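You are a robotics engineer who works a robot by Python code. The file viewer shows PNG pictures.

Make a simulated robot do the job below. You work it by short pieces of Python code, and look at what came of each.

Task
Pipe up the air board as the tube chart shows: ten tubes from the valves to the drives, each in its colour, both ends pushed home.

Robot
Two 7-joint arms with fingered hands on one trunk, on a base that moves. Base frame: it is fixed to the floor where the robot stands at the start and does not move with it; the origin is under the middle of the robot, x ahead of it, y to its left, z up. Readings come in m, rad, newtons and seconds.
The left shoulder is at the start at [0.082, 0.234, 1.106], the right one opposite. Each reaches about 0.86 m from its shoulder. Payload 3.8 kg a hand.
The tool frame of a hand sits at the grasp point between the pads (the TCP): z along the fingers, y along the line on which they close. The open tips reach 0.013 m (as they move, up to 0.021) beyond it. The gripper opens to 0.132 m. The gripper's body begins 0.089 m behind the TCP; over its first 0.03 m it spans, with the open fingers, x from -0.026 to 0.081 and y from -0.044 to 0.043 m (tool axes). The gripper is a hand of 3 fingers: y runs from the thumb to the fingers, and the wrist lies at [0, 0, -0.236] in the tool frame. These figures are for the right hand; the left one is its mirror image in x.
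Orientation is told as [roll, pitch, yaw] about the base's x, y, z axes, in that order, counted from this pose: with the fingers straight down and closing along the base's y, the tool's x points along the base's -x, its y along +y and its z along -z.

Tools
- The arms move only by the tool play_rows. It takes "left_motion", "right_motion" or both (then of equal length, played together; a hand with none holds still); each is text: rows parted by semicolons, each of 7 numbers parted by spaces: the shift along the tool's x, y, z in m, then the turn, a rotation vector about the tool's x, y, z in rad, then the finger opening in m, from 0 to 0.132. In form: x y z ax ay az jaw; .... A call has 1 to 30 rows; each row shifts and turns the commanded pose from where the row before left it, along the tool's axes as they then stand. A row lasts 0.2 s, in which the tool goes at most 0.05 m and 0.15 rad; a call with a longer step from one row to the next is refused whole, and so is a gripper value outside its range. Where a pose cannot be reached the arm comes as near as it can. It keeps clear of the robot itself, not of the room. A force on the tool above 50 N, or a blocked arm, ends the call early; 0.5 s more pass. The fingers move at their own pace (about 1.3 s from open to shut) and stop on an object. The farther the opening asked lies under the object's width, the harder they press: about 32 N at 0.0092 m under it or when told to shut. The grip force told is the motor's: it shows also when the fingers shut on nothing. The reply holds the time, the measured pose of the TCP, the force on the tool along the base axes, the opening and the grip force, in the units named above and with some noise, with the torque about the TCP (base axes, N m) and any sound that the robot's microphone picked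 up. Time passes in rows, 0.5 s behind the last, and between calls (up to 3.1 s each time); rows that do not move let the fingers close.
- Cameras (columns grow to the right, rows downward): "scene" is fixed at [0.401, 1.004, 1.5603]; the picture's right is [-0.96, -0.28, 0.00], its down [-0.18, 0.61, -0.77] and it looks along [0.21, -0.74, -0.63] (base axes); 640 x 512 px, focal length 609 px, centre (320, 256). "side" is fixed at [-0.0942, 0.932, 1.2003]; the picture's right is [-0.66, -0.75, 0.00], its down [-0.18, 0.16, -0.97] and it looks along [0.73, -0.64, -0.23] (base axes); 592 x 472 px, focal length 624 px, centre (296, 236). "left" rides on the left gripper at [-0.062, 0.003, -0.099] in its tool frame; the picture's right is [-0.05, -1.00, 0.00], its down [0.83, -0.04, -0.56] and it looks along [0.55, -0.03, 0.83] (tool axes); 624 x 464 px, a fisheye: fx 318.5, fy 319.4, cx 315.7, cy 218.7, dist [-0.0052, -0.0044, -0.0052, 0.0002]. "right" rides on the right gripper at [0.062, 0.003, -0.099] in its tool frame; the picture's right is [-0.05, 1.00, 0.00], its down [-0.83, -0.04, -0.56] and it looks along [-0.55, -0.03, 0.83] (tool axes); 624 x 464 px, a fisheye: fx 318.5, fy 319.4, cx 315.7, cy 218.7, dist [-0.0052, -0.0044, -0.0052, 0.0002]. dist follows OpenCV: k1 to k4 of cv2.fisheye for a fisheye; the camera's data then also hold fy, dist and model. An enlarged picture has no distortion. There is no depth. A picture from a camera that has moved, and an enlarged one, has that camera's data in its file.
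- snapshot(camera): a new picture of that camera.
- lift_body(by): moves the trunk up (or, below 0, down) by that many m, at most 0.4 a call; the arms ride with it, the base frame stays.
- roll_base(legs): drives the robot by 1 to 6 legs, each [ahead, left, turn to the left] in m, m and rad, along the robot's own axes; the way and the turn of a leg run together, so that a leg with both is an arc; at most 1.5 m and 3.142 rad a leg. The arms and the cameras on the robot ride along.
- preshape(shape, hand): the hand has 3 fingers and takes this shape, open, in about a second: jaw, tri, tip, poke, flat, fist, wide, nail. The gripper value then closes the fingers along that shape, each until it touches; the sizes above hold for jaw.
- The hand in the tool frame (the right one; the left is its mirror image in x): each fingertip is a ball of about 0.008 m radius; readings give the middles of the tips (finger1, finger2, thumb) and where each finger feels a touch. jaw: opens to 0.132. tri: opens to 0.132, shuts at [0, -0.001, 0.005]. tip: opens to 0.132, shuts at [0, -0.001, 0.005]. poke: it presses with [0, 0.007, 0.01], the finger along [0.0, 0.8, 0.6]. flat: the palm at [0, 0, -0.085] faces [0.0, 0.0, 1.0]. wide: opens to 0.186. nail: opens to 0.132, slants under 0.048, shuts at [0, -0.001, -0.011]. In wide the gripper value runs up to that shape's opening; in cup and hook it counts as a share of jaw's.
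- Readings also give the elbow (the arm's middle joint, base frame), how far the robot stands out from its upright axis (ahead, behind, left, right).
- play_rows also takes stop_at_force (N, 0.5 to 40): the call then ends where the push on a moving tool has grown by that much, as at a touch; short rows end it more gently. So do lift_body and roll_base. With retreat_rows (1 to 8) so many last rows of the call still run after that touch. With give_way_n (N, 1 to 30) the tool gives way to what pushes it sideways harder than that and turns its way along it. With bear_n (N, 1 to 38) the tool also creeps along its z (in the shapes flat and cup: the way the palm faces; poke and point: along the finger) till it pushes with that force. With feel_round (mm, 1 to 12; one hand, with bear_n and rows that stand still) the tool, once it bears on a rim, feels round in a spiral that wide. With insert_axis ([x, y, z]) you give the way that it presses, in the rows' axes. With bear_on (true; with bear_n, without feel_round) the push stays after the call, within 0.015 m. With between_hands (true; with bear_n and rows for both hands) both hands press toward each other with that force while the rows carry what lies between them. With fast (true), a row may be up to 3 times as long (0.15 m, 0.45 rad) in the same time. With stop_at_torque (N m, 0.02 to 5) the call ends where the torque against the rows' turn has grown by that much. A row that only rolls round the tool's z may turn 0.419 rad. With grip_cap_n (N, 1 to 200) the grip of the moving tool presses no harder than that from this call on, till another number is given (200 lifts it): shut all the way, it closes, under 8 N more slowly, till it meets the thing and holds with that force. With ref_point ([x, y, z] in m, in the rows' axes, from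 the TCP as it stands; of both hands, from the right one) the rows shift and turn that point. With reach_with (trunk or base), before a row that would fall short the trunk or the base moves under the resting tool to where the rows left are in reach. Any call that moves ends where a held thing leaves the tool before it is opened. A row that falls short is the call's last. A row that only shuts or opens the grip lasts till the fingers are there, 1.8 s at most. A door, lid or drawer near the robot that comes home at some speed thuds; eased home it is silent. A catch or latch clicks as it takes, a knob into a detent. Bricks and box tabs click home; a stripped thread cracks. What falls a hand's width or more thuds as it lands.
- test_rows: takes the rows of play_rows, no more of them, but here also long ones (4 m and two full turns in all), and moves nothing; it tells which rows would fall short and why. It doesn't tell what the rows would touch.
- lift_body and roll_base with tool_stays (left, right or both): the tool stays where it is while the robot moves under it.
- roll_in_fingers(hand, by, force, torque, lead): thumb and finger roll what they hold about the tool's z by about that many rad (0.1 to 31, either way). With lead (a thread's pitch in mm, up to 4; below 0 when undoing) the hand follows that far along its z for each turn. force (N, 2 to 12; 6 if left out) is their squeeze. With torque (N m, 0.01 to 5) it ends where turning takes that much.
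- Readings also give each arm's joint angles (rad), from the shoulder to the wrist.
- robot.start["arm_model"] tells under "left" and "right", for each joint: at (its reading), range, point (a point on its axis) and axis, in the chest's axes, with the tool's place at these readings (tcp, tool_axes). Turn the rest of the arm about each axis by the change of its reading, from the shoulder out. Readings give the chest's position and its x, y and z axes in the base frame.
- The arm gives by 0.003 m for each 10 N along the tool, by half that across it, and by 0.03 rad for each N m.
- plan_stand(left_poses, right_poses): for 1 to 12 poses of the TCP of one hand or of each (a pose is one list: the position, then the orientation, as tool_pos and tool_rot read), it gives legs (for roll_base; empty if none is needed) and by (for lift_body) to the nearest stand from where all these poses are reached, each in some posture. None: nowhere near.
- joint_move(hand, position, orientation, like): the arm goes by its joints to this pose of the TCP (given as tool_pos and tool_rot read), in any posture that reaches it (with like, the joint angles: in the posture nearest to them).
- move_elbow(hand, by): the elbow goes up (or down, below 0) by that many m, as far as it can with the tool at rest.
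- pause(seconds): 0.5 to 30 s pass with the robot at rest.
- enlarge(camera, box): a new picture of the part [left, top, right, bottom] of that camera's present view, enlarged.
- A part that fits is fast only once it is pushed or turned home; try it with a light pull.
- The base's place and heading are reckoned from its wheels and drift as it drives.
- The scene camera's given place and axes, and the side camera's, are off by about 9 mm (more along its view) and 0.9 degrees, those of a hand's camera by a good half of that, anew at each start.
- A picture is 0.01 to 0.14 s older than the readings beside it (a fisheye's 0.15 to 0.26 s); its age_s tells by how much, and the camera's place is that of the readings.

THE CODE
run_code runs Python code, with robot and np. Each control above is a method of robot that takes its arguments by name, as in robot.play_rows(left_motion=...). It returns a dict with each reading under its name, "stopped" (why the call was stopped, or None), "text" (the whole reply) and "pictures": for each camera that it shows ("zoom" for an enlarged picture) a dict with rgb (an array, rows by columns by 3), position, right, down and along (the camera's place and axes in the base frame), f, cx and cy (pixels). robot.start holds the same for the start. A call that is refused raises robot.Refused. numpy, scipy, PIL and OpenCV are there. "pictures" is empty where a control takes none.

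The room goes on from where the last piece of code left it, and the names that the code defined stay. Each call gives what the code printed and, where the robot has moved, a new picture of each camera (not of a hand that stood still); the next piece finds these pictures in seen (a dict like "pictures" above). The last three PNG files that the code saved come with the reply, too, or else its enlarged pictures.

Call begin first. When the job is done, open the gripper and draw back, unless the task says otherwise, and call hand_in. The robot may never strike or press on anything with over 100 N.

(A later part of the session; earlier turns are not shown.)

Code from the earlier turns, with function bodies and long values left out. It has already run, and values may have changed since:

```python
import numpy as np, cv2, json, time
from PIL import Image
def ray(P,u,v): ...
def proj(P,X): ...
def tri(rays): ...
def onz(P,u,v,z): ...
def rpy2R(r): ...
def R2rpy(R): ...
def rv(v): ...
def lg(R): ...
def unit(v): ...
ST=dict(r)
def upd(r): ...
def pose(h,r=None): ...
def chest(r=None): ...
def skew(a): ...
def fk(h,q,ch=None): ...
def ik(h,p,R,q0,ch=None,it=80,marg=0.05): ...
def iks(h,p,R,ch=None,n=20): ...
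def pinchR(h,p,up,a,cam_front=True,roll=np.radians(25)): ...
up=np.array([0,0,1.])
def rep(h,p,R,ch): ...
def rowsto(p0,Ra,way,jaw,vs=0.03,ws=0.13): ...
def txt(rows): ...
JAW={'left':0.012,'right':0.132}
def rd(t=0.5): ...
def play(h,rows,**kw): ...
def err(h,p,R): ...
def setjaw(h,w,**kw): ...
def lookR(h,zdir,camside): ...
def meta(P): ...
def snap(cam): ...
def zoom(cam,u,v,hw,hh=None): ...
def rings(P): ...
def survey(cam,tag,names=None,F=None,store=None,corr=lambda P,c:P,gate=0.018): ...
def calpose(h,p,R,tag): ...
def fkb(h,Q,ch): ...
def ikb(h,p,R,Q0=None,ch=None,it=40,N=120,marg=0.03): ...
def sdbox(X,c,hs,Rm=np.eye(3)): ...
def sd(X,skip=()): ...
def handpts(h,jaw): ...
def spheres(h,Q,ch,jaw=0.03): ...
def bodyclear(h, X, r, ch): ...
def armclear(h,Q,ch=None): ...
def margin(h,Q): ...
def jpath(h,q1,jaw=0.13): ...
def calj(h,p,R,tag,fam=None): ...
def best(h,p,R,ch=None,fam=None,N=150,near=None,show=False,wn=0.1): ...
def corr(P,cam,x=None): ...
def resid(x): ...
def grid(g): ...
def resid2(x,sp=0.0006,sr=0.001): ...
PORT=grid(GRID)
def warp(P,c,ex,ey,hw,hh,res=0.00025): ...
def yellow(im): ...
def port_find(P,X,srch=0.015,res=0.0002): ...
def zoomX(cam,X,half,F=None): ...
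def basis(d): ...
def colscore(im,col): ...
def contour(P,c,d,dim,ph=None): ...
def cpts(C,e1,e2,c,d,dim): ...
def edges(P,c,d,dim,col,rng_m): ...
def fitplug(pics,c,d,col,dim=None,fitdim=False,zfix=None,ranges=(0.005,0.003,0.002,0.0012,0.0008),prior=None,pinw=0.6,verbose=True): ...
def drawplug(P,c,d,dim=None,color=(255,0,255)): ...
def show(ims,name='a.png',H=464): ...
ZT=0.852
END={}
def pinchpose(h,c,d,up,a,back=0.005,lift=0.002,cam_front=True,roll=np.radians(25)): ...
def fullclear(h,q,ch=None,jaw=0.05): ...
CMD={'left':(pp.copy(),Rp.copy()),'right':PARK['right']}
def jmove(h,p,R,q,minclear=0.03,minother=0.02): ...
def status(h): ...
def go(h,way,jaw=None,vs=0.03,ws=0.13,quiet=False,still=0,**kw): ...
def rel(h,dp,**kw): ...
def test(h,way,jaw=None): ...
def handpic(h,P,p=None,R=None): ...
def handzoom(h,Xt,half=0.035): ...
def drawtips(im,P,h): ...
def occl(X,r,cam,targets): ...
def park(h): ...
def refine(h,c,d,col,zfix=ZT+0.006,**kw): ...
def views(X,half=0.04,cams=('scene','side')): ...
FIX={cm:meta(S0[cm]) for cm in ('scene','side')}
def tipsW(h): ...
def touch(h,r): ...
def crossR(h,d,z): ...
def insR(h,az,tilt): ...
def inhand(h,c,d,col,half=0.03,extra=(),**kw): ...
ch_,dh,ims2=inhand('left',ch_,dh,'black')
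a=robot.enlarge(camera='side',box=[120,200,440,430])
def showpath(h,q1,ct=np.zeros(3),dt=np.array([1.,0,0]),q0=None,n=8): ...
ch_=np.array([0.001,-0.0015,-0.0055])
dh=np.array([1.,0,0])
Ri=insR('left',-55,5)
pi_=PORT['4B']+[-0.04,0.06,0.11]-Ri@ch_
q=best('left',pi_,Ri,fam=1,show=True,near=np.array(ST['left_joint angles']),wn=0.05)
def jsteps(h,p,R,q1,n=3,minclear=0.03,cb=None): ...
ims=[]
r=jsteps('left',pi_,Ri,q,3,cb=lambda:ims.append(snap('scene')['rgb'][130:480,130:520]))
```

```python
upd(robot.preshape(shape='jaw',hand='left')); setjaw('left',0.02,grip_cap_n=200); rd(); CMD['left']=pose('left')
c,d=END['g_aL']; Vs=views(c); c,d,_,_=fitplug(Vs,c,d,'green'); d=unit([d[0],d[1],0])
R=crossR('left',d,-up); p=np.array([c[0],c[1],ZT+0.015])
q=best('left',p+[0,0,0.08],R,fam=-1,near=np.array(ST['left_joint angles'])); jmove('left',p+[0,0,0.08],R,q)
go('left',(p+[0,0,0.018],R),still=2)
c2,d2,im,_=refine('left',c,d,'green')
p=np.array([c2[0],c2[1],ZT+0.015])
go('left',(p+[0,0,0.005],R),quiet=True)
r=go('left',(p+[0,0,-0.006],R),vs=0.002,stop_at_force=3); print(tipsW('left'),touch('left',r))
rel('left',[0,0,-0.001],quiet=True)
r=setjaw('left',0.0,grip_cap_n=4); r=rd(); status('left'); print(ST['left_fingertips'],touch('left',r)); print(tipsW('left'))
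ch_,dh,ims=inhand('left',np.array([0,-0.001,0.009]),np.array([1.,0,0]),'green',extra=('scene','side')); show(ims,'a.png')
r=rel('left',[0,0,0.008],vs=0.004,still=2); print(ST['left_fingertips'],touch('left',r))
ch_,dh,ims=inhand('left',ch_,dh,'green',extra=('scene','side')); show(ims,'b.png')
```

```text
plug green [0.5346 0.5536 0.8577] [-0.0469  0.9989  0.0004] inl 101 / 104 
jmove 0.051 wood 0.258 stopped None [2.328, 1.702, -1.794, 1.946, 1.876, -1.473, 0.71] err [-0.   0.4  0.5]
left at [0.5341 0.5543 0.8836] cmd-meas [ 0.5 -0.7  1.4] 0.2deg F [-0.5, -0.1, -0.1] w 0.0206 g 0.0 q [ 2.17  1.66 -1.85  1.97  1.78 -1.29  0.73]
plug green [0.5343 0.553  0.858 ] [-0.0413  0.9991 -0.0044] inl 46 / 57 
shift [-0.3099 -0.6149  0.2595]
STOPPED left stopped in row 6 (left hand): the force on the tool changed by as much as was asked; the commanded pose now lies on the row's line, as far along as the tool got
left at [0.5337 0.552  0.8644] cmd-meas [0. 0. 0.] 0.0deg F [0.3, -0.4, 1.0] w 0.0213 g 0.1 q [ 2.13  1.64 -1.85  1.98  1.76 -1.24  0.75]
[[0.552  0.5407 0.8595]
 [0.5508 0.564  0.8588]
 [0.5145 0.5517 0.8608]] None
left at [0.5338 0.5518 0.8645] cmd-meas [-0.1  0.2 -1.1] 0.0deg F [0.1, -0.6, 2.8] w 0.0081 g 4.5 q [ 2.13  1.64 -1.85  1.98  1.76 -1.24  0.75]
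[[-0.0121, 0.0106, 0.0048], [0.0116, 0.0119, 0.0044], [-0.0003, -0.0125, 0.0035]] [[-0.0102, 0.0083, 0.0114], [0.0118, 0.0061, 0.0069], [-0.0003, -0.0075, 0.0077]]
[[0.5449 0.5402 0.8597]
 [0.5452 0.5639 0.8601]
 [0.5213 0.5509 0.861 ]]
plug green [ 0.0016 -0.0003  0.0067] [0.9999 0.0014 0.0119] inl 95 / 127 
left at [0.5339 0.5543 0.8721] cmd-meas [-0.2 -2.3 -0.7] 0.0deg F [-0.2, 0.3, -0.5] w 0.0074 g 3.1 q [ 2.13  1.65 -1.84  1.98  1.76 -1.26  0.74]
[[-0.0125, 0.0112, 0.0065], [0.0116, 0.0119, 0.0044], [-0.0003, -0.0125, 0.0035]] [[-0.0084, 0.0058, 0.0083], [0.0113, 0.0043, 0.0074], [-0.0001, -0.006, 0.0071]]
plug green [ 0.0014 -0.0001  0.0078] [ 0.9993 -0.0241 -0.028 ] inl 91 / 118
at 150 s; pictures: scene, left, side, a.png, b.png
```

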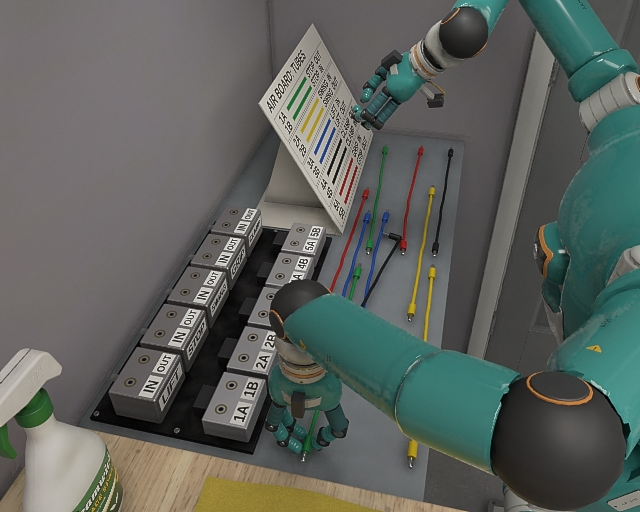

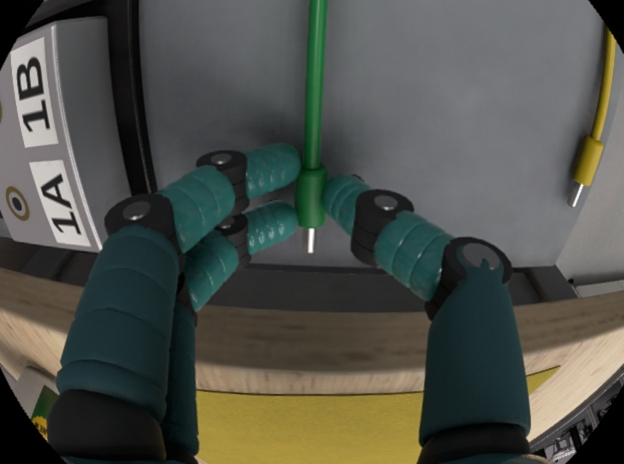

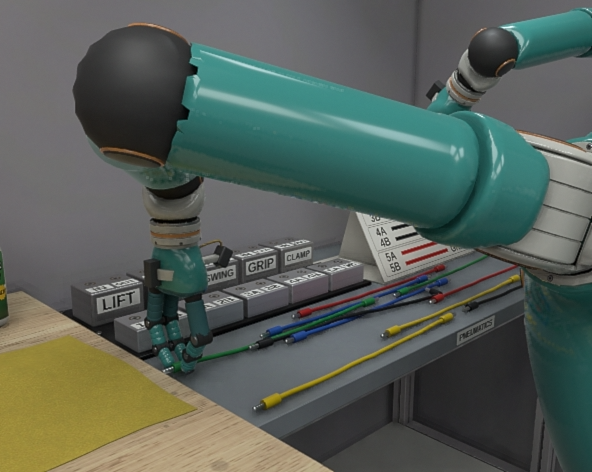

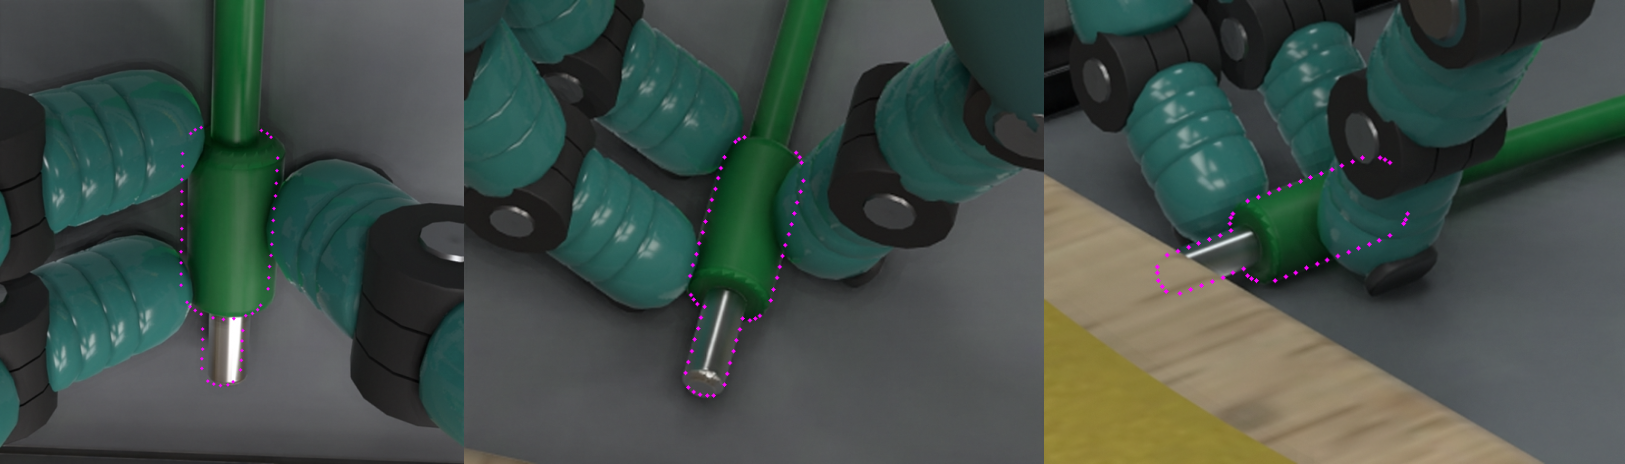

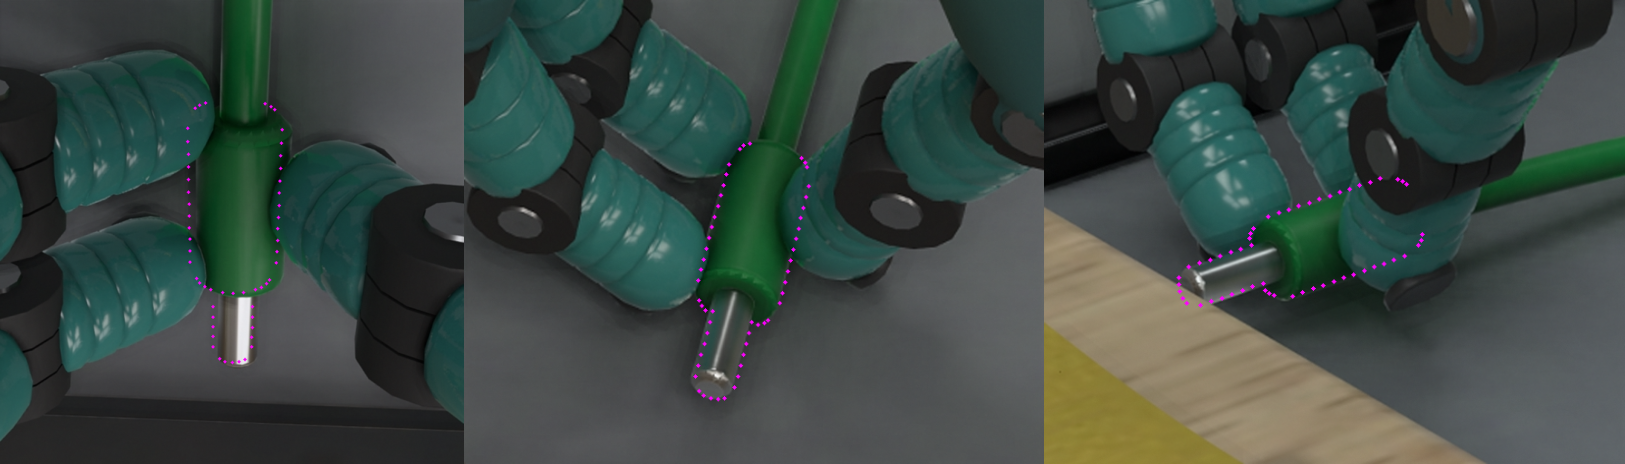

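```python
ims=[]
for cap in (8,15,25):
    r=setjaw('left',0.0,grip_cap_n=cap); r=rd(2); print(cap,ST['left_grip_width'],ST['left_grasp_force'],ST['left_fingertips'],touch('left',r))
    ch_,dh,im=inhand('left',ch_,dh,'green',extra=('scene','side'),ranges=(0.003,0.002,0.001)); ims.append(np.vstack([cv2.resize(i,(480,400),interpolation=cv2.INTER_AREA) for i in im]))
    if ST['left_grip_width']<0.001: break
Image.fromarray(np.hstack(ims)).save('a.png')
show([zoomX('scene',np.array([0.51,0.08,0.86]),0.1,FIX['scene'])['rgb'],zoomX('scene',np.array([0.53,0.35,0.86]),0.13,FIX['scene'])['rgb']],'b.png')
```

```text
8 0.0067 5.7 [[-0.013, 0.0115, 0.0047], [0.0116, 0.0119, 0.0044], [-0.0003, -0.0125, 0.0035]] [[-0.0085, 0.0059, 0.0087], [0.0114, 0.0055, 0.0078], [0.0, -0.006, 0.0075]]
plug green [ 0.0015 -0.0002  0.0078] [ 0.9996 -0.0248 -0.0095] inl 77 / 118 
15 0.0074 10.7 [[-0.0121, 0.0103, 0.0048], [0.0115, 0.0102, 0.0047], [-0.0004, -0.0122, 0.0046]] [[-0.0075, 0.0066, 0.0071], [0.0113, 0.0055, 0.006], [0.0001, -0.0064, 0.0062]]
plug green [ 0.0018 -0.0007  0.0071] [ 0.9994 -0.0277  0.0189] inl 71 / 116 
25 0.0071 17.6 [[-0.0121, 0.0103, 0.0048], [0.012, 0.0096, 0.0046], [-0.0002, -0.0103, 0.0026]] [[-0.0083, 0.0058, 0.0063], [0.0106, 0.0049, 0.0064], [0.0, -0.0046, 0.006]]
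plug green [ 0.002  -0.0006  0.0072] [ 0.9982 -0.0605 -0.0019] inl 60 / 108
at 159 s; pictures: scene, side, a.png, b.png
```

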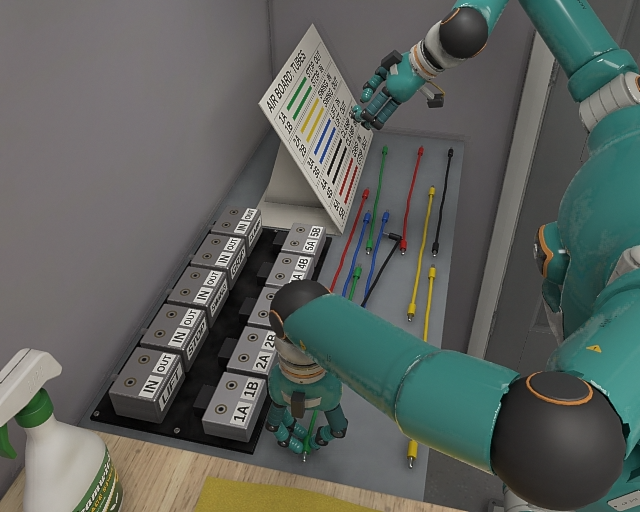

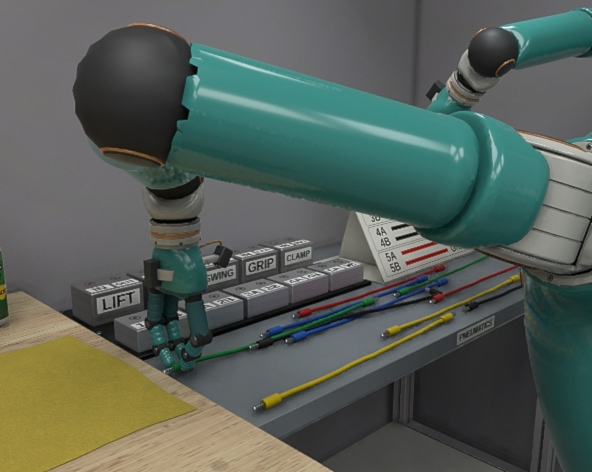

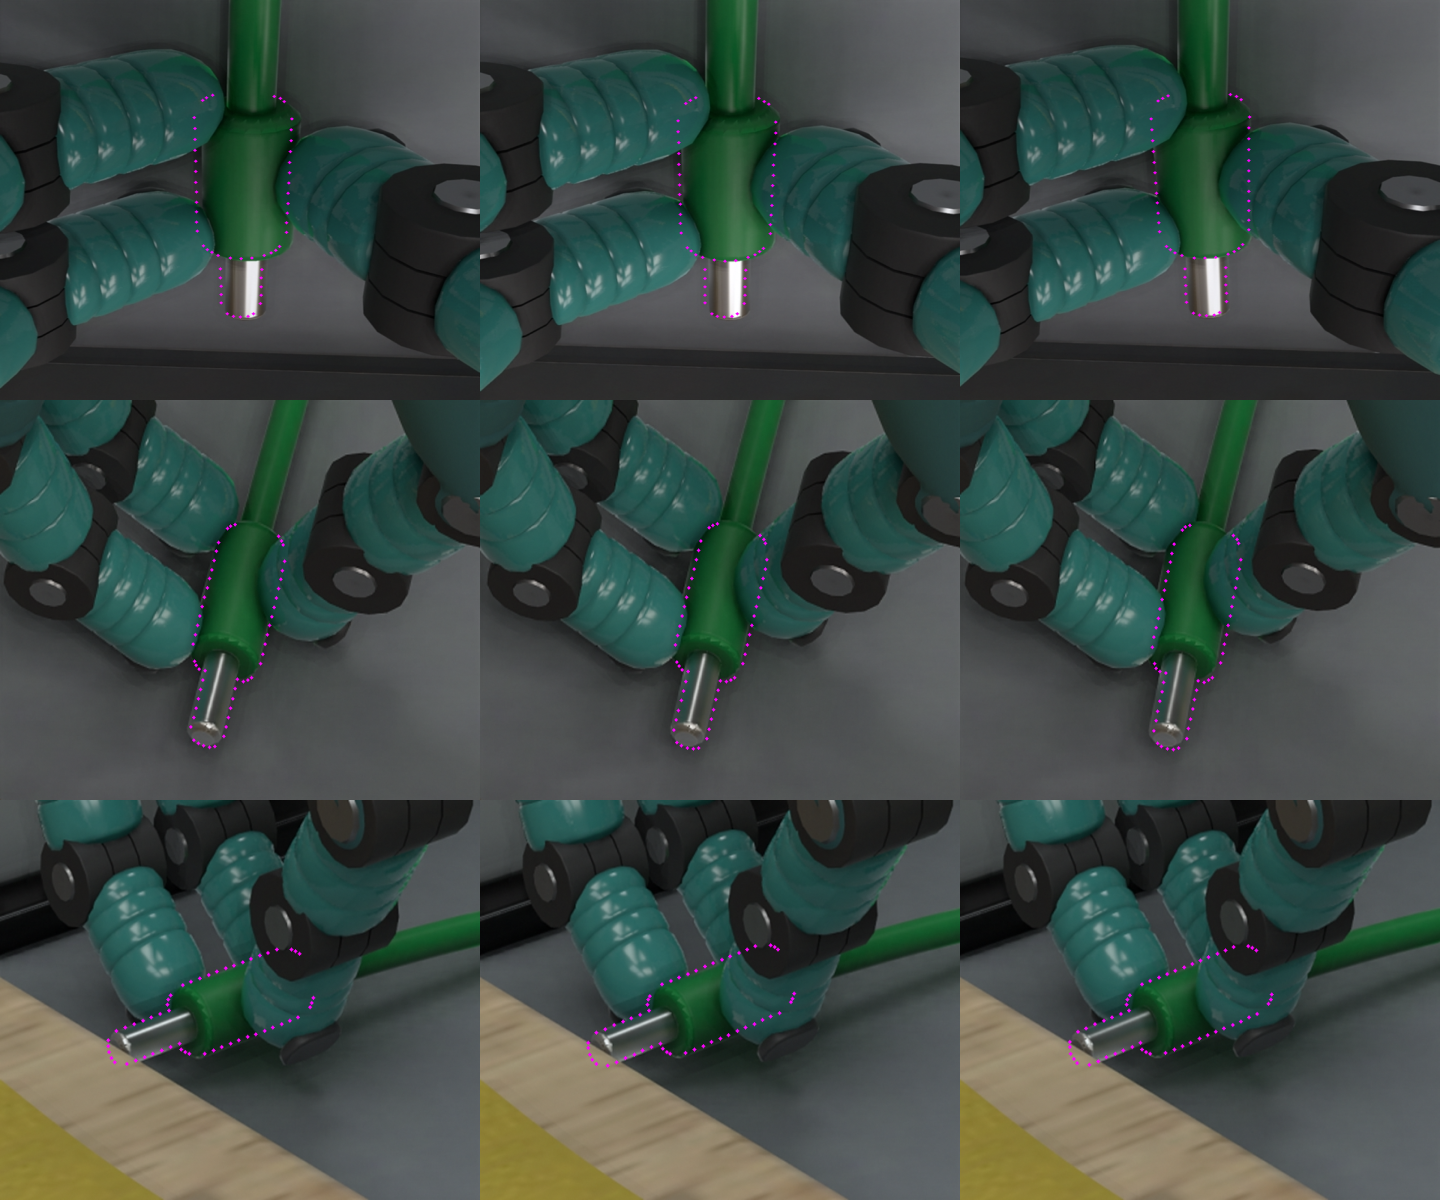

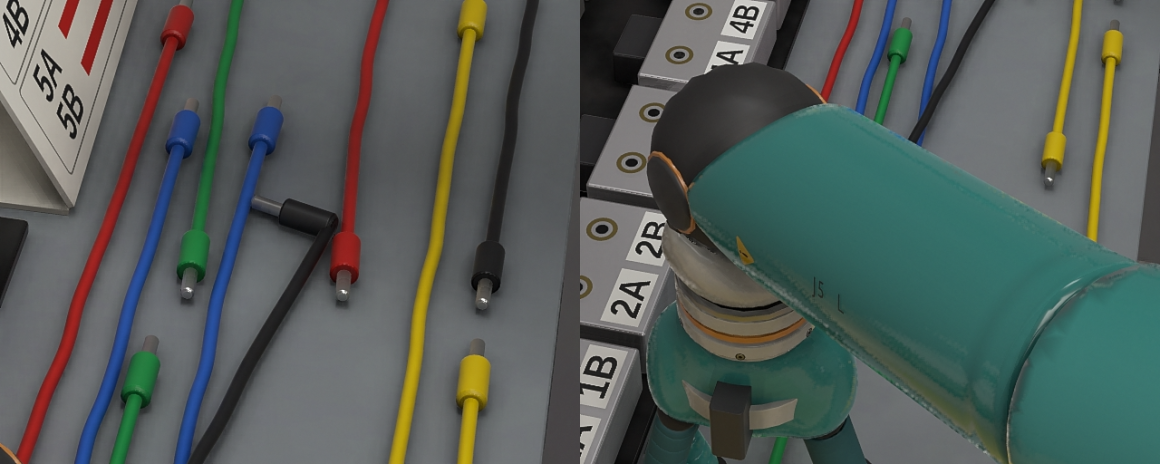

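```python
setjaw('left',0.0,grip_cap_n=6)
rel('left',[0,0,-0.007],vs=0.003,quiet=True); setjaw('left',0.018); rel('left',[0,0,0.08],quiet=True)
park('left'); rd()
def ortho(P,z=ZT+0.004,x0=0.34,x1=0.88,y0=-0.33,y1=0.62,res=0.0007):
    return warp(P,np.array([(x0+x1)/2,(y0+y1)/2,z]),[0,-1,0],[-1,0,0],(y1-y0)/2,(x1-x0)/2,res)
def topview(x0=0.35,x1=0.66,y0=-0.33,y1=0.6,res=0.0006,z=ZT+0.004,n=4):
    out=None
    for i in range(n):
        ya=y1-(y1-y0)*i/n; yb=y1-(y1-y0)*(i+1)/n
        uv=proj(corr(FIX['scene'],'scene'),np.array([[x,y,z] for x in(x0,x1) for y in(ya,yb)]))
        lo=uv.min(0)-3; hi=uv.max(0)+3; m=(lo+hi)/2; hw=(hi-lo)/2
        P=corr(zoom('scene',m[0],m[1],hw[0],hw[1]),'scene'); W=ortho(P,z,x0,x1,yb,ya,res)
        out=W if out is None else np.hstack([out,W[:,1:]])
    out=np.ascontiguousarray(out)
    for y in np.arange(np.ceil(y0*10)/10,y1,0.1):
        u=int((y1-y)/(y1-y0)*out.shape[1]); cv2.line(out,(u,0),(u,10),(255,255,255),1); cv2.putText(out,'%.1f'%y,(u+2,22),0,0.45,(255,255,255),1)
    for x in np.arange(np.ceil(x0*20)/20,x1,0.05):
        v=int((x1-x)/res); cv2.line(out,(0,v),(10,v),(255,255,255),1); cv2.putText(out,'%.2f'%x,(12,v+4),0,0.45,(255,255,255),1)
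    return out
Image.fromarray(topview()).save('a.png')
```

```text
jmove 0.05 wood 0.386 stopped None [2.328, 1.676, -0.92, 1.545, 1.595, -1.604, -1.206] err [-0.8 -0.5 -0.9]
at 169 s; pictures: scene, left, side, a.png
```

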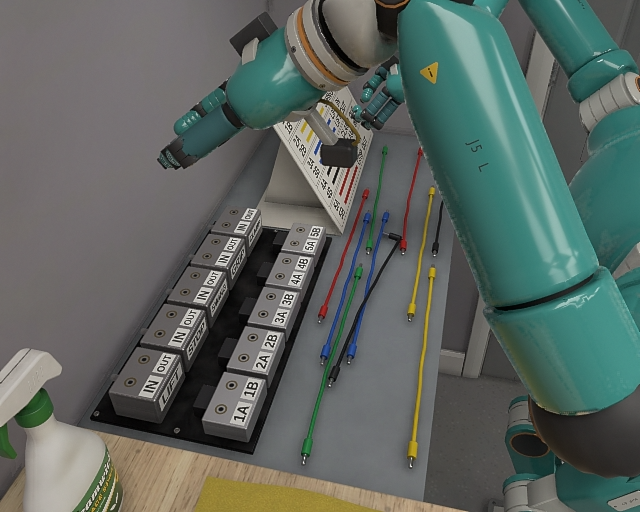

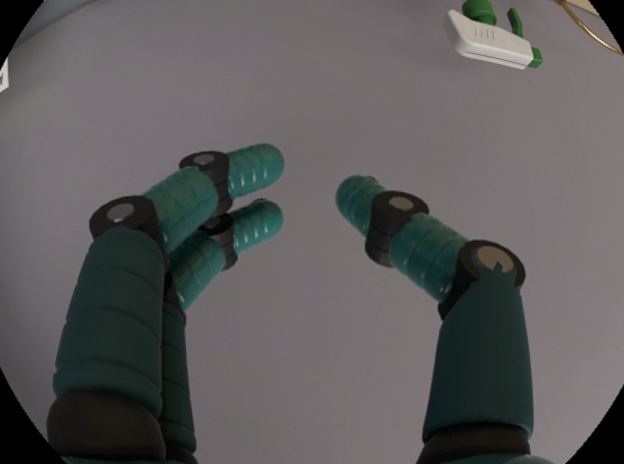

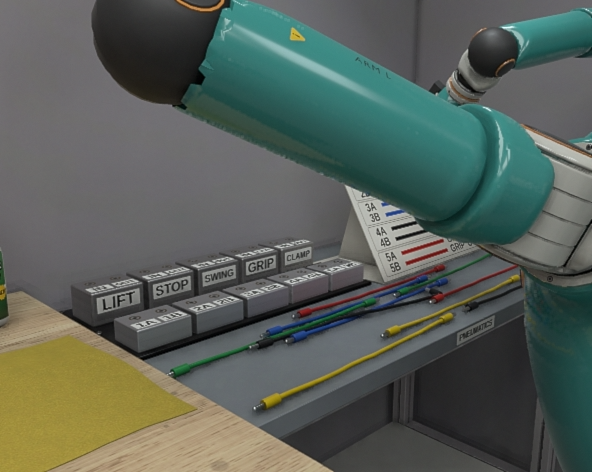

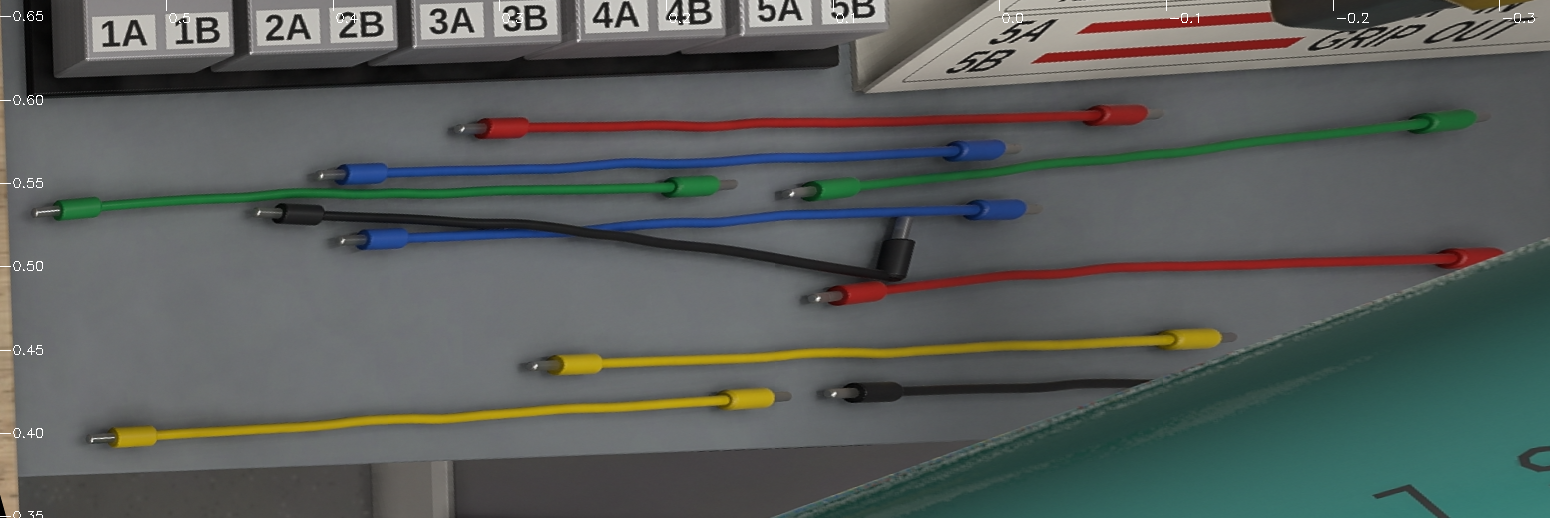

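```python
ch0=chest()
def chs(dx,dy): return (ch0[0]+np.array([dx,dy,0]),ch0[1])
def info(h,p,R,ch,fam):
    q=best(h,p,R,ch=ch,fam=fam,N=80)
    return '      none      ' if q is None else 'm%.2f c%3d q5%5.1f q6%5.1f q7%5.1f'%(margin(h,q),armclear(h,q,ch)[0]*1e3,q[4],q[5],q[6])
for dx,dy in [(0,0),(-0.08,0)]:
    print('base',dx,dy)
    for h in ('left','right'):
        for fam in (-1,1):
            R=crossR(h,[0,1,0],-up); print(' ',h,fam,'pick',info(h,np.array([0.441,0.258,0.865]),R,chs(dx,dy),fam))
            for az in ((0,-15,-30,-45) if h=='left' else (15,30,45)):
                Ri=insR(h,az,5); print('   az',az,[info(h,PORT[k]+[0,0,0.022],Ri,chs(dx,dy),fam) for k in ('1A','2B','5B')])
```

```text
base 0 0
  left -1 pick m0.30 c139 q5  1.9 q6 -0.8 q7  1.6
   az 0 ['m0.29 c 21 q5 -0.6 q6 -1.2 q7 -2.3', 'm0.24 c 40 q5 -0.3 q6 -1.6 q7 -2.3', 'm0.31 c 40 q5  0.5 q6 -1.6 q7 -2.1']
   az -15 ['m0.44 c-16 q5 -0.8 q6 -0.5 q7 -2.5', 'm0.26 c 40 q5 -0.6 q6 -1.1 q7 -2.5', 'm0.46 c 40 q5 -0.0 q6 -1.5 q7 -2.5']
   az -30 ['m0.63 c-16 q5 -2.1 q6 -0.3 q7 -1.3', 'm0.38 c 34 q5 -1.0 q6 -0.9 q7 -2.1', 'm0.55 c 40 q5 -0.3 q6 -1.3 q7 -2.5']
   az -45 ['m0.62 c-16 q5 -2.2 q6 -0.9 q7 -1.0', 'm0.58 c -2 q5 -2.0 q6 -0.3 q7 -1.4', 'm0.57 c 40 q5 -0.6 q6 -0.8 q7 -2.4']
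  left 1 pick m0.30 c106 q5 -1.6 q6  1.7 q7 -1.4
   az 0 ['m0.28 c 20 q5  2.5 q6  1.1 q7  0.7', 'm0.13 c 40 q5  2.7 q6  1.4 q7  0.4', 'm0.19 c 40 q5 -2.5 q6  1.5 q7  1.2']
   az -15 ['m0.44 c-16 q5  2.3 q6  0.5 q7  0.6', 'm0.27 c 40 q5  2.5 q6  1.2 q7  0.8', 'm0.07 c 40 q5  2.8 q6  1.4 q7  0.1']
   az -30 ['m0.64 c-16 q5  0.5 q6  0.2 q7  2.3', 'm0.38 c 34 q5  2.1 q6  0.9 q7  1.0', 'm0.09 c 40 q5  2.8 q6  1.2 q7  0.4']
   az -45 ['m0.63 c-16 q5  0.6 q6  0.7 q7  2.4', 'm0.58 c -2 q5  0.9 q6  0.2 q7  1.9', 'm0.36 c 40 q5  2.5 q6  0.9 q7  0.9']
  right -1 pick m0.59 c131 q5  1.9 q6 -1.1 q7 -1.4
   az 15 ['      none      ', 'm0.47 c 40 q5  0.2 q6 -1.5 q7 -2.5', 'm0.36 c 40 q5 -0.3 q6 -1.5 q7 -2.3']
   az 30 ['m0.25 c 40 q5 -0.0 q6 -1.0 q7 -2.7', 'm0.53 c 40 q5 -0.0 q6 -1.3 q7 -2.4', 'm0.38 c 40 q5 -0.6 q6 -1.1 q7 -2.4']
   az 45 ['m0.39 c 40 q5 -0.2 q6 -0.8 q7 -2.5', 'm0.58 c 40 q5 -0.3 q6 -1.0 q7 -2.4', 'm0.49 c 40 q5 -1.0 q6 -0.8 q7 -2.1']
  right 1 pick m0.59 c131 q5 -1.3 q6  1.1 q7  1.8
   az 15 ['      none      ', 'm0.19 c 36 q5 -2.7 q6  1.4 q7  0.9', 'm0.14 c 40 q5  2.7 q6  1.2 q7  0.0']
   az 30 ['m0.13 c 40 q5  2.7 q6  1.0 q7  0.0', 'm0.07 c 40 q5  2.8 q6  1.1 q7  0.0', 'm0.31 c 40 q5  2.5 q6  1.1 q7  0.7']
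   az 45 ['m0.12 c 38 q5  2.7 q6  0.6 q7 -0.1', 'm0.10 c 40 q5  2.8 q6  0.8 q7  0.3', 'm0.49 c 40 q5  2.1 q6  0.8 q7  1.0']
base -0.08 0
  left -1 pick m0.57 c184 q5  1.9 q6 -1.1 q7  1.4
   az 0 ['m0.55 c 21 q5 -0.5 q6 -1.0 q7 -2.3', 'm0.50 c 40 q5 -0.3 q6 -1.3 q7 -2.5', 'm0.52 c 40 q5  0.2 q6 -1.5 q7 -2.5']
   az -15 ['m0.60 c-16 q5 -1.0 q6 -0.7 q7 -2.0', 'm0.49 c 40 q5 -0.6 q6 -0.9 q7 -2.5', 'm0.55 c 40 q5 -0.0 q6 -1.3 q7 -2.5']
   az -30 ['m0.88 c-16 q5 -1.9 q6 -0.4 q7 -1.3', 'm0.63 c 31 q5 -1.1 q6 -0.7 q7 -2.0', 'm0.59 c 40 q5 -0.3 q6 -1.0 q7 -2.4']
   az -45 ['m0.60 c-16 q5 -2.3 q6 -0.8 q7 -0.8', 'm0.60 c -2 q5 -2.3 q6 -0.4 q7 -1.0', 'm0.74 c 40 q5 -0.8 q6 -0.6 q7 -2.3']
  left 1 pick m0.57 c184 q5 -1.3 q6  1.1 q7 -1.7
   az 0 ['m0.27 c 21 q5  2.6 q6  1.0 q7  0.8', 'm0.04 c 40 q5  2.8 q6  1.3 q7  0.5', 'm0.48 c -5 q5  2.4 q6  1.2 q7 -0.4']
   az -15 ['m0.60 c-16 q5  2.3 q6  0.4 q7  0.8', 'm0.31 c 40 q5  2.5 q6  0.9 q7  0.8', 'm0.08 c 39 q5  2.8 q6  1.1 q7 -0.0']
   az -30 ['m0.63 c-16 q5  0.5 q6  0.2 q7  2.4', 'm0.66 c 29 q5  2.1 q6  0.6 q7  1.1', 'm0.10 c 40 q5  2.8 q6  0.9 q7  0.5']
   az -45 ['m0.60 c-16 q5  0.7 q6  0.8 q7  2.4', 'm0.67 c -2 q5  1.3 q6  0.6 q7  1.8', 'm0.49 c 40 q5  2.4 q6  0.7 q7  1.0']
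  right -1 pick m0.64 c139 q5  1.9 q6 -1.2 q7 -1.7
   az 15 ['      none      ', 'm0.46 c 40 q5  0.2 q6 -1.2 q7 -2.5', 'm0.46 c 40 q5 -0.3 q6 -1.2 q7 -2.5']
   az 30 ['m0.10 c 40 q5 -0.2 q6 -0.6 q7 -2.8', 'm0.56 c 40 q5 -0.1 q6 -1.0 q7 -2.4', 'm0.65 c 40 q5 -0.6 q6 -0.9 q7 -2.4']
   az 45 ['m0.30 c 40 q5 -0.5 q6 -0.4 q7 -2.5', 'm0.68 c 40 q5 -0.5 q6 -0.7 q7 -2.3', 'm0.63 c 40 q5 -1.0 q6 -0.2 q7 -2.4']
  right 1 pick m0.68 c144 q5 -1.3 q6  1.2 q7  1.5
   az 15 ['      none      ', 'm0.21 c 40 q5 -2.6 q6  1.1 q7  0.9', 'm0.08 c 40 q5  2.8 q6  1.1 q7  0.2']
   az 30 ['m0.09 c 40 q5  2.8 q6  0.6 q7  0.3', 'm0.09 c 40 q5  2.8 q6  0.8 q7 -0.0', 'm0.33 c 40 q5  2.5 q6  0.9 q7  0.9']
   az 45 ['m0.27 c 40 q5  2.6 q6  0.4 q7  0.3', 'm0.19 c 40 q5  2.7 q6  0.6 q7  0.6', 'm0.62 c 40 q5  2.0 q6  0.6 q7  1.3']
at 169 s; pictures: none, as the robot has not moved
```

```python
def probe(h,dvec,force,vs=0.002,quiet=False,**kw):
    """straight move with a force stop; keeps CMD on the line"""
    p0,Ra=CMD[h]; m0=pose(h)[0]; dvec=np.array(dvec,float); L=np.linalg.norm(dvec)
    rows=rowsto(p0,Ra,[(p0+dvec,Ra)],JAW[h],vs)
    assert len(rows)<=30
    r=upd(robot.play_rows(**{h+'_motion':txt(rows)},stop_at_force=force,**kw))
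    s=(pose(h)[0]-m0)@dvec/L if r['stopped'] else L
    CMD[h]=(p0+dvec/L*s,Ra)
    if r['stopped'] and 'row\'s line' not in r['stopped']: print('STOP',r['stopped']); CMD[h]=pose(h)
    extra=[l for l in r['text'].split('\n') if any(w in l for w in ('sound','heard','click','thud'))]
    if not quiet or extra: print('probe %.1f of %.1f mm'%(s*1e3,L*1e3),'stopped' if r['stopped'] else 'free','F',ST[h+'_wrist_force'],'touch',r.get(h+'_touch'),extra)
    return r,s
def qnow(h): return np.array(ST[h+'_joint angles'])
def above(h,c,d,col,fam=-1,z=-up,w=0.019,hi=0.08):
    R=crossR(h,d,z); p=np.array([c[0],c[1],ZT+0.0125])
    qd=best(h,p,R,fam=fam,near=qnow(h),wn=0.02); q=best(h,p+[0,0,hi],R,fam=fam,near=qd,wn=0.2,show=True)
    setjaw(h,w,grip_cap_n=200)
    if jmove(h,p+[0,0,hi],R,q) is None: return
    tt=test(h,(p,R))
    if 'every row' not in tt: print(tt); return
    go(h,(p+[0,0,0.02],R),still=2,quiet=True)
    c2,d2,im,inl=refine(h,c,d,col); return c2,unit([d2[0],d2[1],0]),im
def take(h,c,d,col,z=-up,back=0.0015,cap=15):
    R=crossR(h,d,z); p=np.array([c[0],c[1],ZT+0.0125])-d*back+R[:,1]*0.0005
    go(h,(p+[0,0,0.013],R),quiet=True,vs=0.01)
    r,s=probe(h,[0,0,-0.018],3); print('tips z',tipsW(h)[:,2],'cmd z',CMD[h][0][2])
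    rel(h,[0,0,-0.001],quiet=True)
    setjaw(h,0.0,grip_cap_n=4); rel(h,[0,0,0.008],vs=0.004,quiet=True)
    r=setjaw(h,0.0,grip_cap_n=cap); r=rd(); print('w',ST[h+'_grip_width'],ST[h+'_grasp_force'],ST[h+'_fingertips'],touch(h,r))
    sx=1 if h=='left' else -1
    return inhand(h,np.array([sx*back,-0.0005,0.0075]),np.array([sx*1.,0,0]),col,ranges=(0.003,0.002,0.001,0.0008),prior=lambda c,d:[(c[2]-0.0073)*500])
c,d=END['y_bL']; c,d,_,_=fitplug(views(c),c,d,'yellow'); d=unit([d[0],d[1],0])
c2,d2,im=above('left',c,d,'yellow'); show([im])
```

```text
plug yellow [0.4414 0.2574 0.8577] [-0.0353  0.9993 -0.0149] inl 104 / 108 
left [ 1.99  0.92 -1.15  2.18  1.79 -1.64  1.76] marg 0.33 clear 0.129 elbow [0.46 0.55 1.15]
jmove 0.08 table 0.119 stopped None [1.995, 0.918, -1.138, 2.19, 1.789, -1.646, 1.77] err [ 0.2  0.7 -0.9]
plug yellow [0.4403 0.2569 0.858 ] [-0.0397  0.9988 -0.0271] inl 50 / 55 
shift [-1.0269 -0.4859  0.259 ]
at 174 s; pictures: scene, left, side, a.png
```

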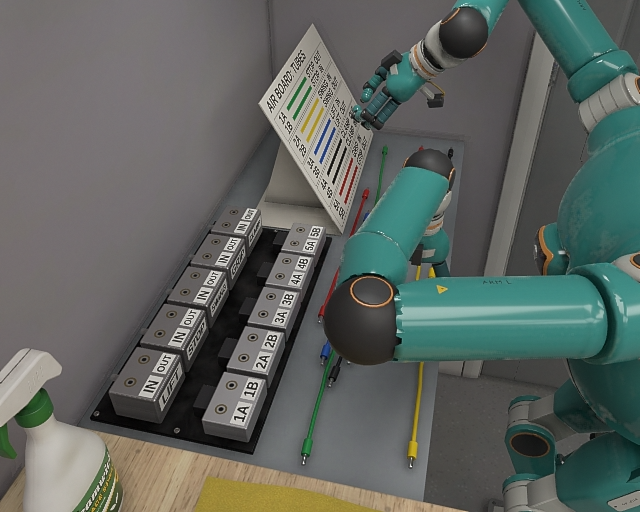

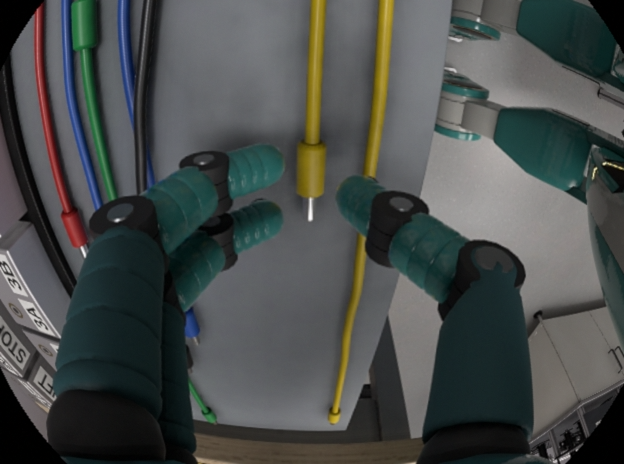

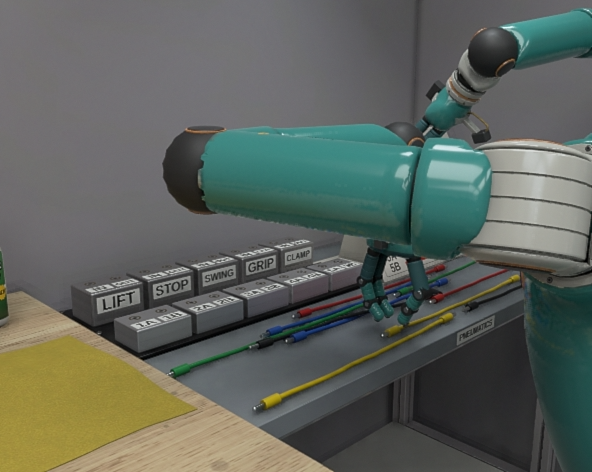

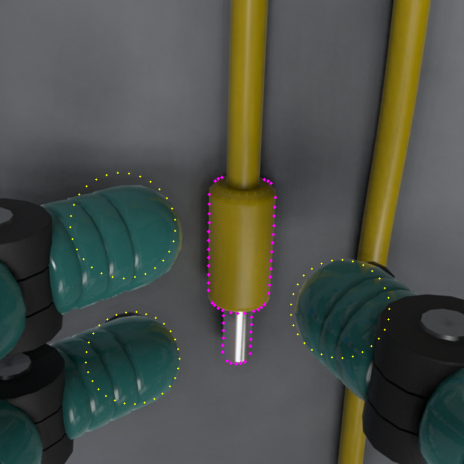

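```python
setjaw('left',0.015); print(ST['left_fingertips'])
ch_,dh,ims=take('left',c2,d2,'yellow'); show(ims+[P['rgb'] for P in views(c2+[0,0,0.008])])
```

```text
[[-0.0129, 0.0138, 0.0048], [0.0115, 0.0138, 0.0041], [0.0007, -0.0153, 0.0033]]
probe 13.7 of 18.0 mm stopped F [0.2, -1.3, 0.0] touch [None, None, [0.0009, -0.0181, 0.0148]] []
tips z [0.8597 0.8593 0.8607] cmd z 0.8637999999999999
w 0.0077 11.0 [[-0.012, 0.0112, 0.0055], [0.0114, 0.0111, 0.0051], [0.0002, -0.012, 0.004]] [[-0.0089, 0.006, 0.0075], [0.011, 0.0054, 0.0066], [0.0004, -0.0058, 0.0056]]
plug yellow [ 0.0016 -0.0011  0.0075] [ 0.9995 -0.0295  0.008 ] inl 27 / 38
at 181 s; pictures: scene, left, side, a.png
```

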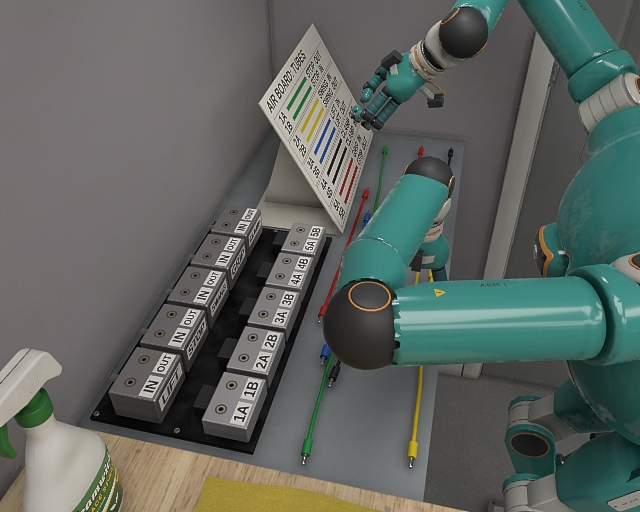

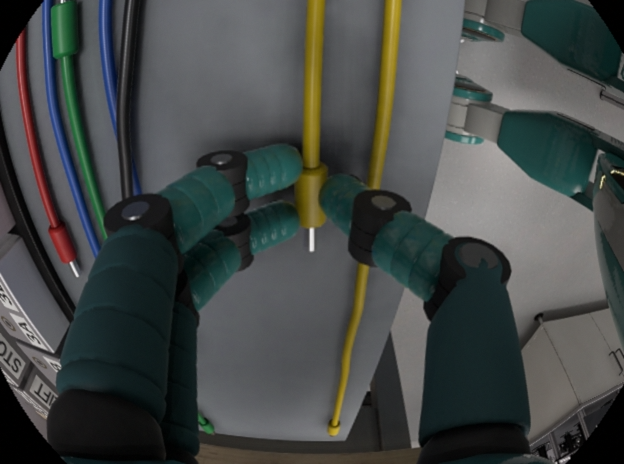

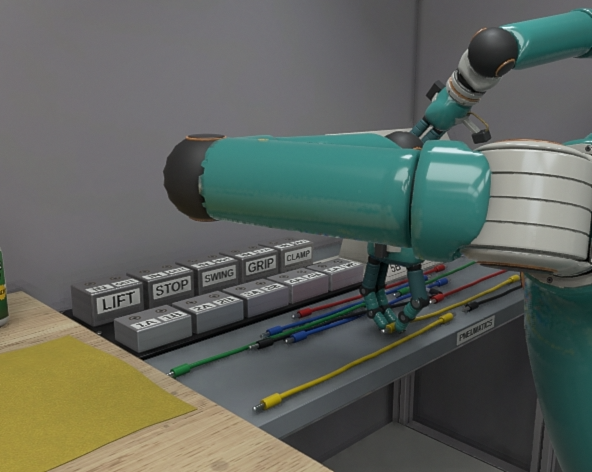

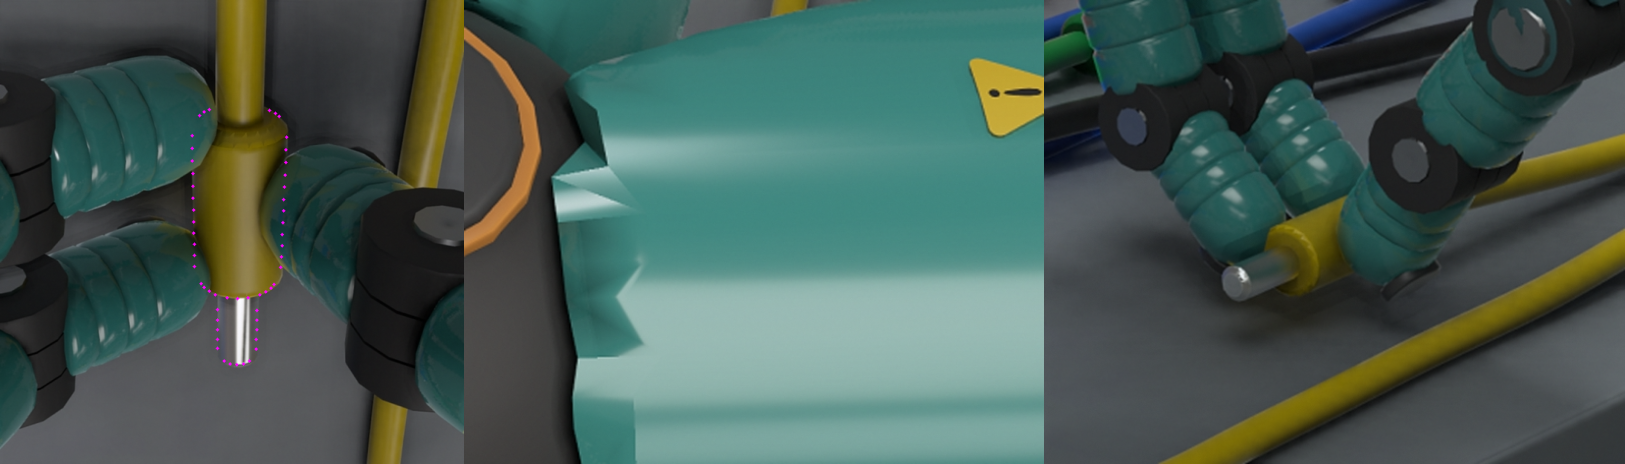

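```python
go('left',(CMD['left'][0]+[0.03,0.09,0.09],CMD['left'][1]),vs=0.012)
Ri=insR('left',-30,5); pi_=PORT['2B']+[-0.03,0.02,0.085]-Ri@ch_
qf=best('left',PORT['2B']+[0,0,0.022]-Ri@ch_,Ri,fam=1,show=True)
q=best('left',pi_,Ri,fam=1,show=True,near=qf,wn=0.2); showpath('left',q,ch_); print(jpath('left',q))
```

```text
left at [0.4712 0.345  0.9607] cmd-meas [-0.3  0.5  0.1] 0.4deg F [-0.1, -0.2, -0.9] w 0.0076 g 10.6 q [ 1.91  1.2  -1.06  2.2   1.84 -1.68  1.49]
left [ 1.84  1.54 -2.07  2.15  2.09  0.81  1.01] marg 0.36 clear 0.032 elbow [0.32 0.71 1.14]
left [ 1.96  1.79 -2.06  2.32  2.12  0.64  0.97] marg 0.20 clear 0.062 elbow [0.26 0.74 1.17]
0.0 [0.4715 0.348  0.9541] pin [-0.03  1.   -0.  ] z [ 0. -0. -1.] clr 0.096
0.14 [0.4685 0.3139 0.9292] pin [-0.06  0.97 -0.23] z [-0.05 -0.23 -0.97] clr 0.067
0.29 [0.4758 0.286  0.9178] pin [-0.13  0.88 -0.45] z [-0.04 -0.46 -0.89] clr 0.052
0.43 [0.4965 0.2699 0.9187] pin [-0.2   0.74 -0.64] z [ 0.05 -0.65 -0.76] clr 0.051
0.57 [0.5297 0.2724 0.9287] pin [-0.25  0.55 -0.8 ] z [ 0.21 -0.77 -0.6 ] clr 0.057
0.71 [0.5701 0.2997 0.944 ] pin [-0.25  0.35 -0.9 ] z [ 0.43 -0.8  -0.42] clr 0.040
0.86 [0.608  0.3547 0.9611] pin [-0.19  0.16 -0.97] z [ 0.66 -0.7  -0.25] clr 0.050
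1.0 [0.6315 0.4355 0.9769] pin [-0.08  0.04 -1.  ] z [ 0.86 -0.5  -0.09] clr 0.060
(np.float64(0.023), 'valves', 18, 'other arm', np.float64(0.192))
at 184 s; pictures: scene, left, side
```

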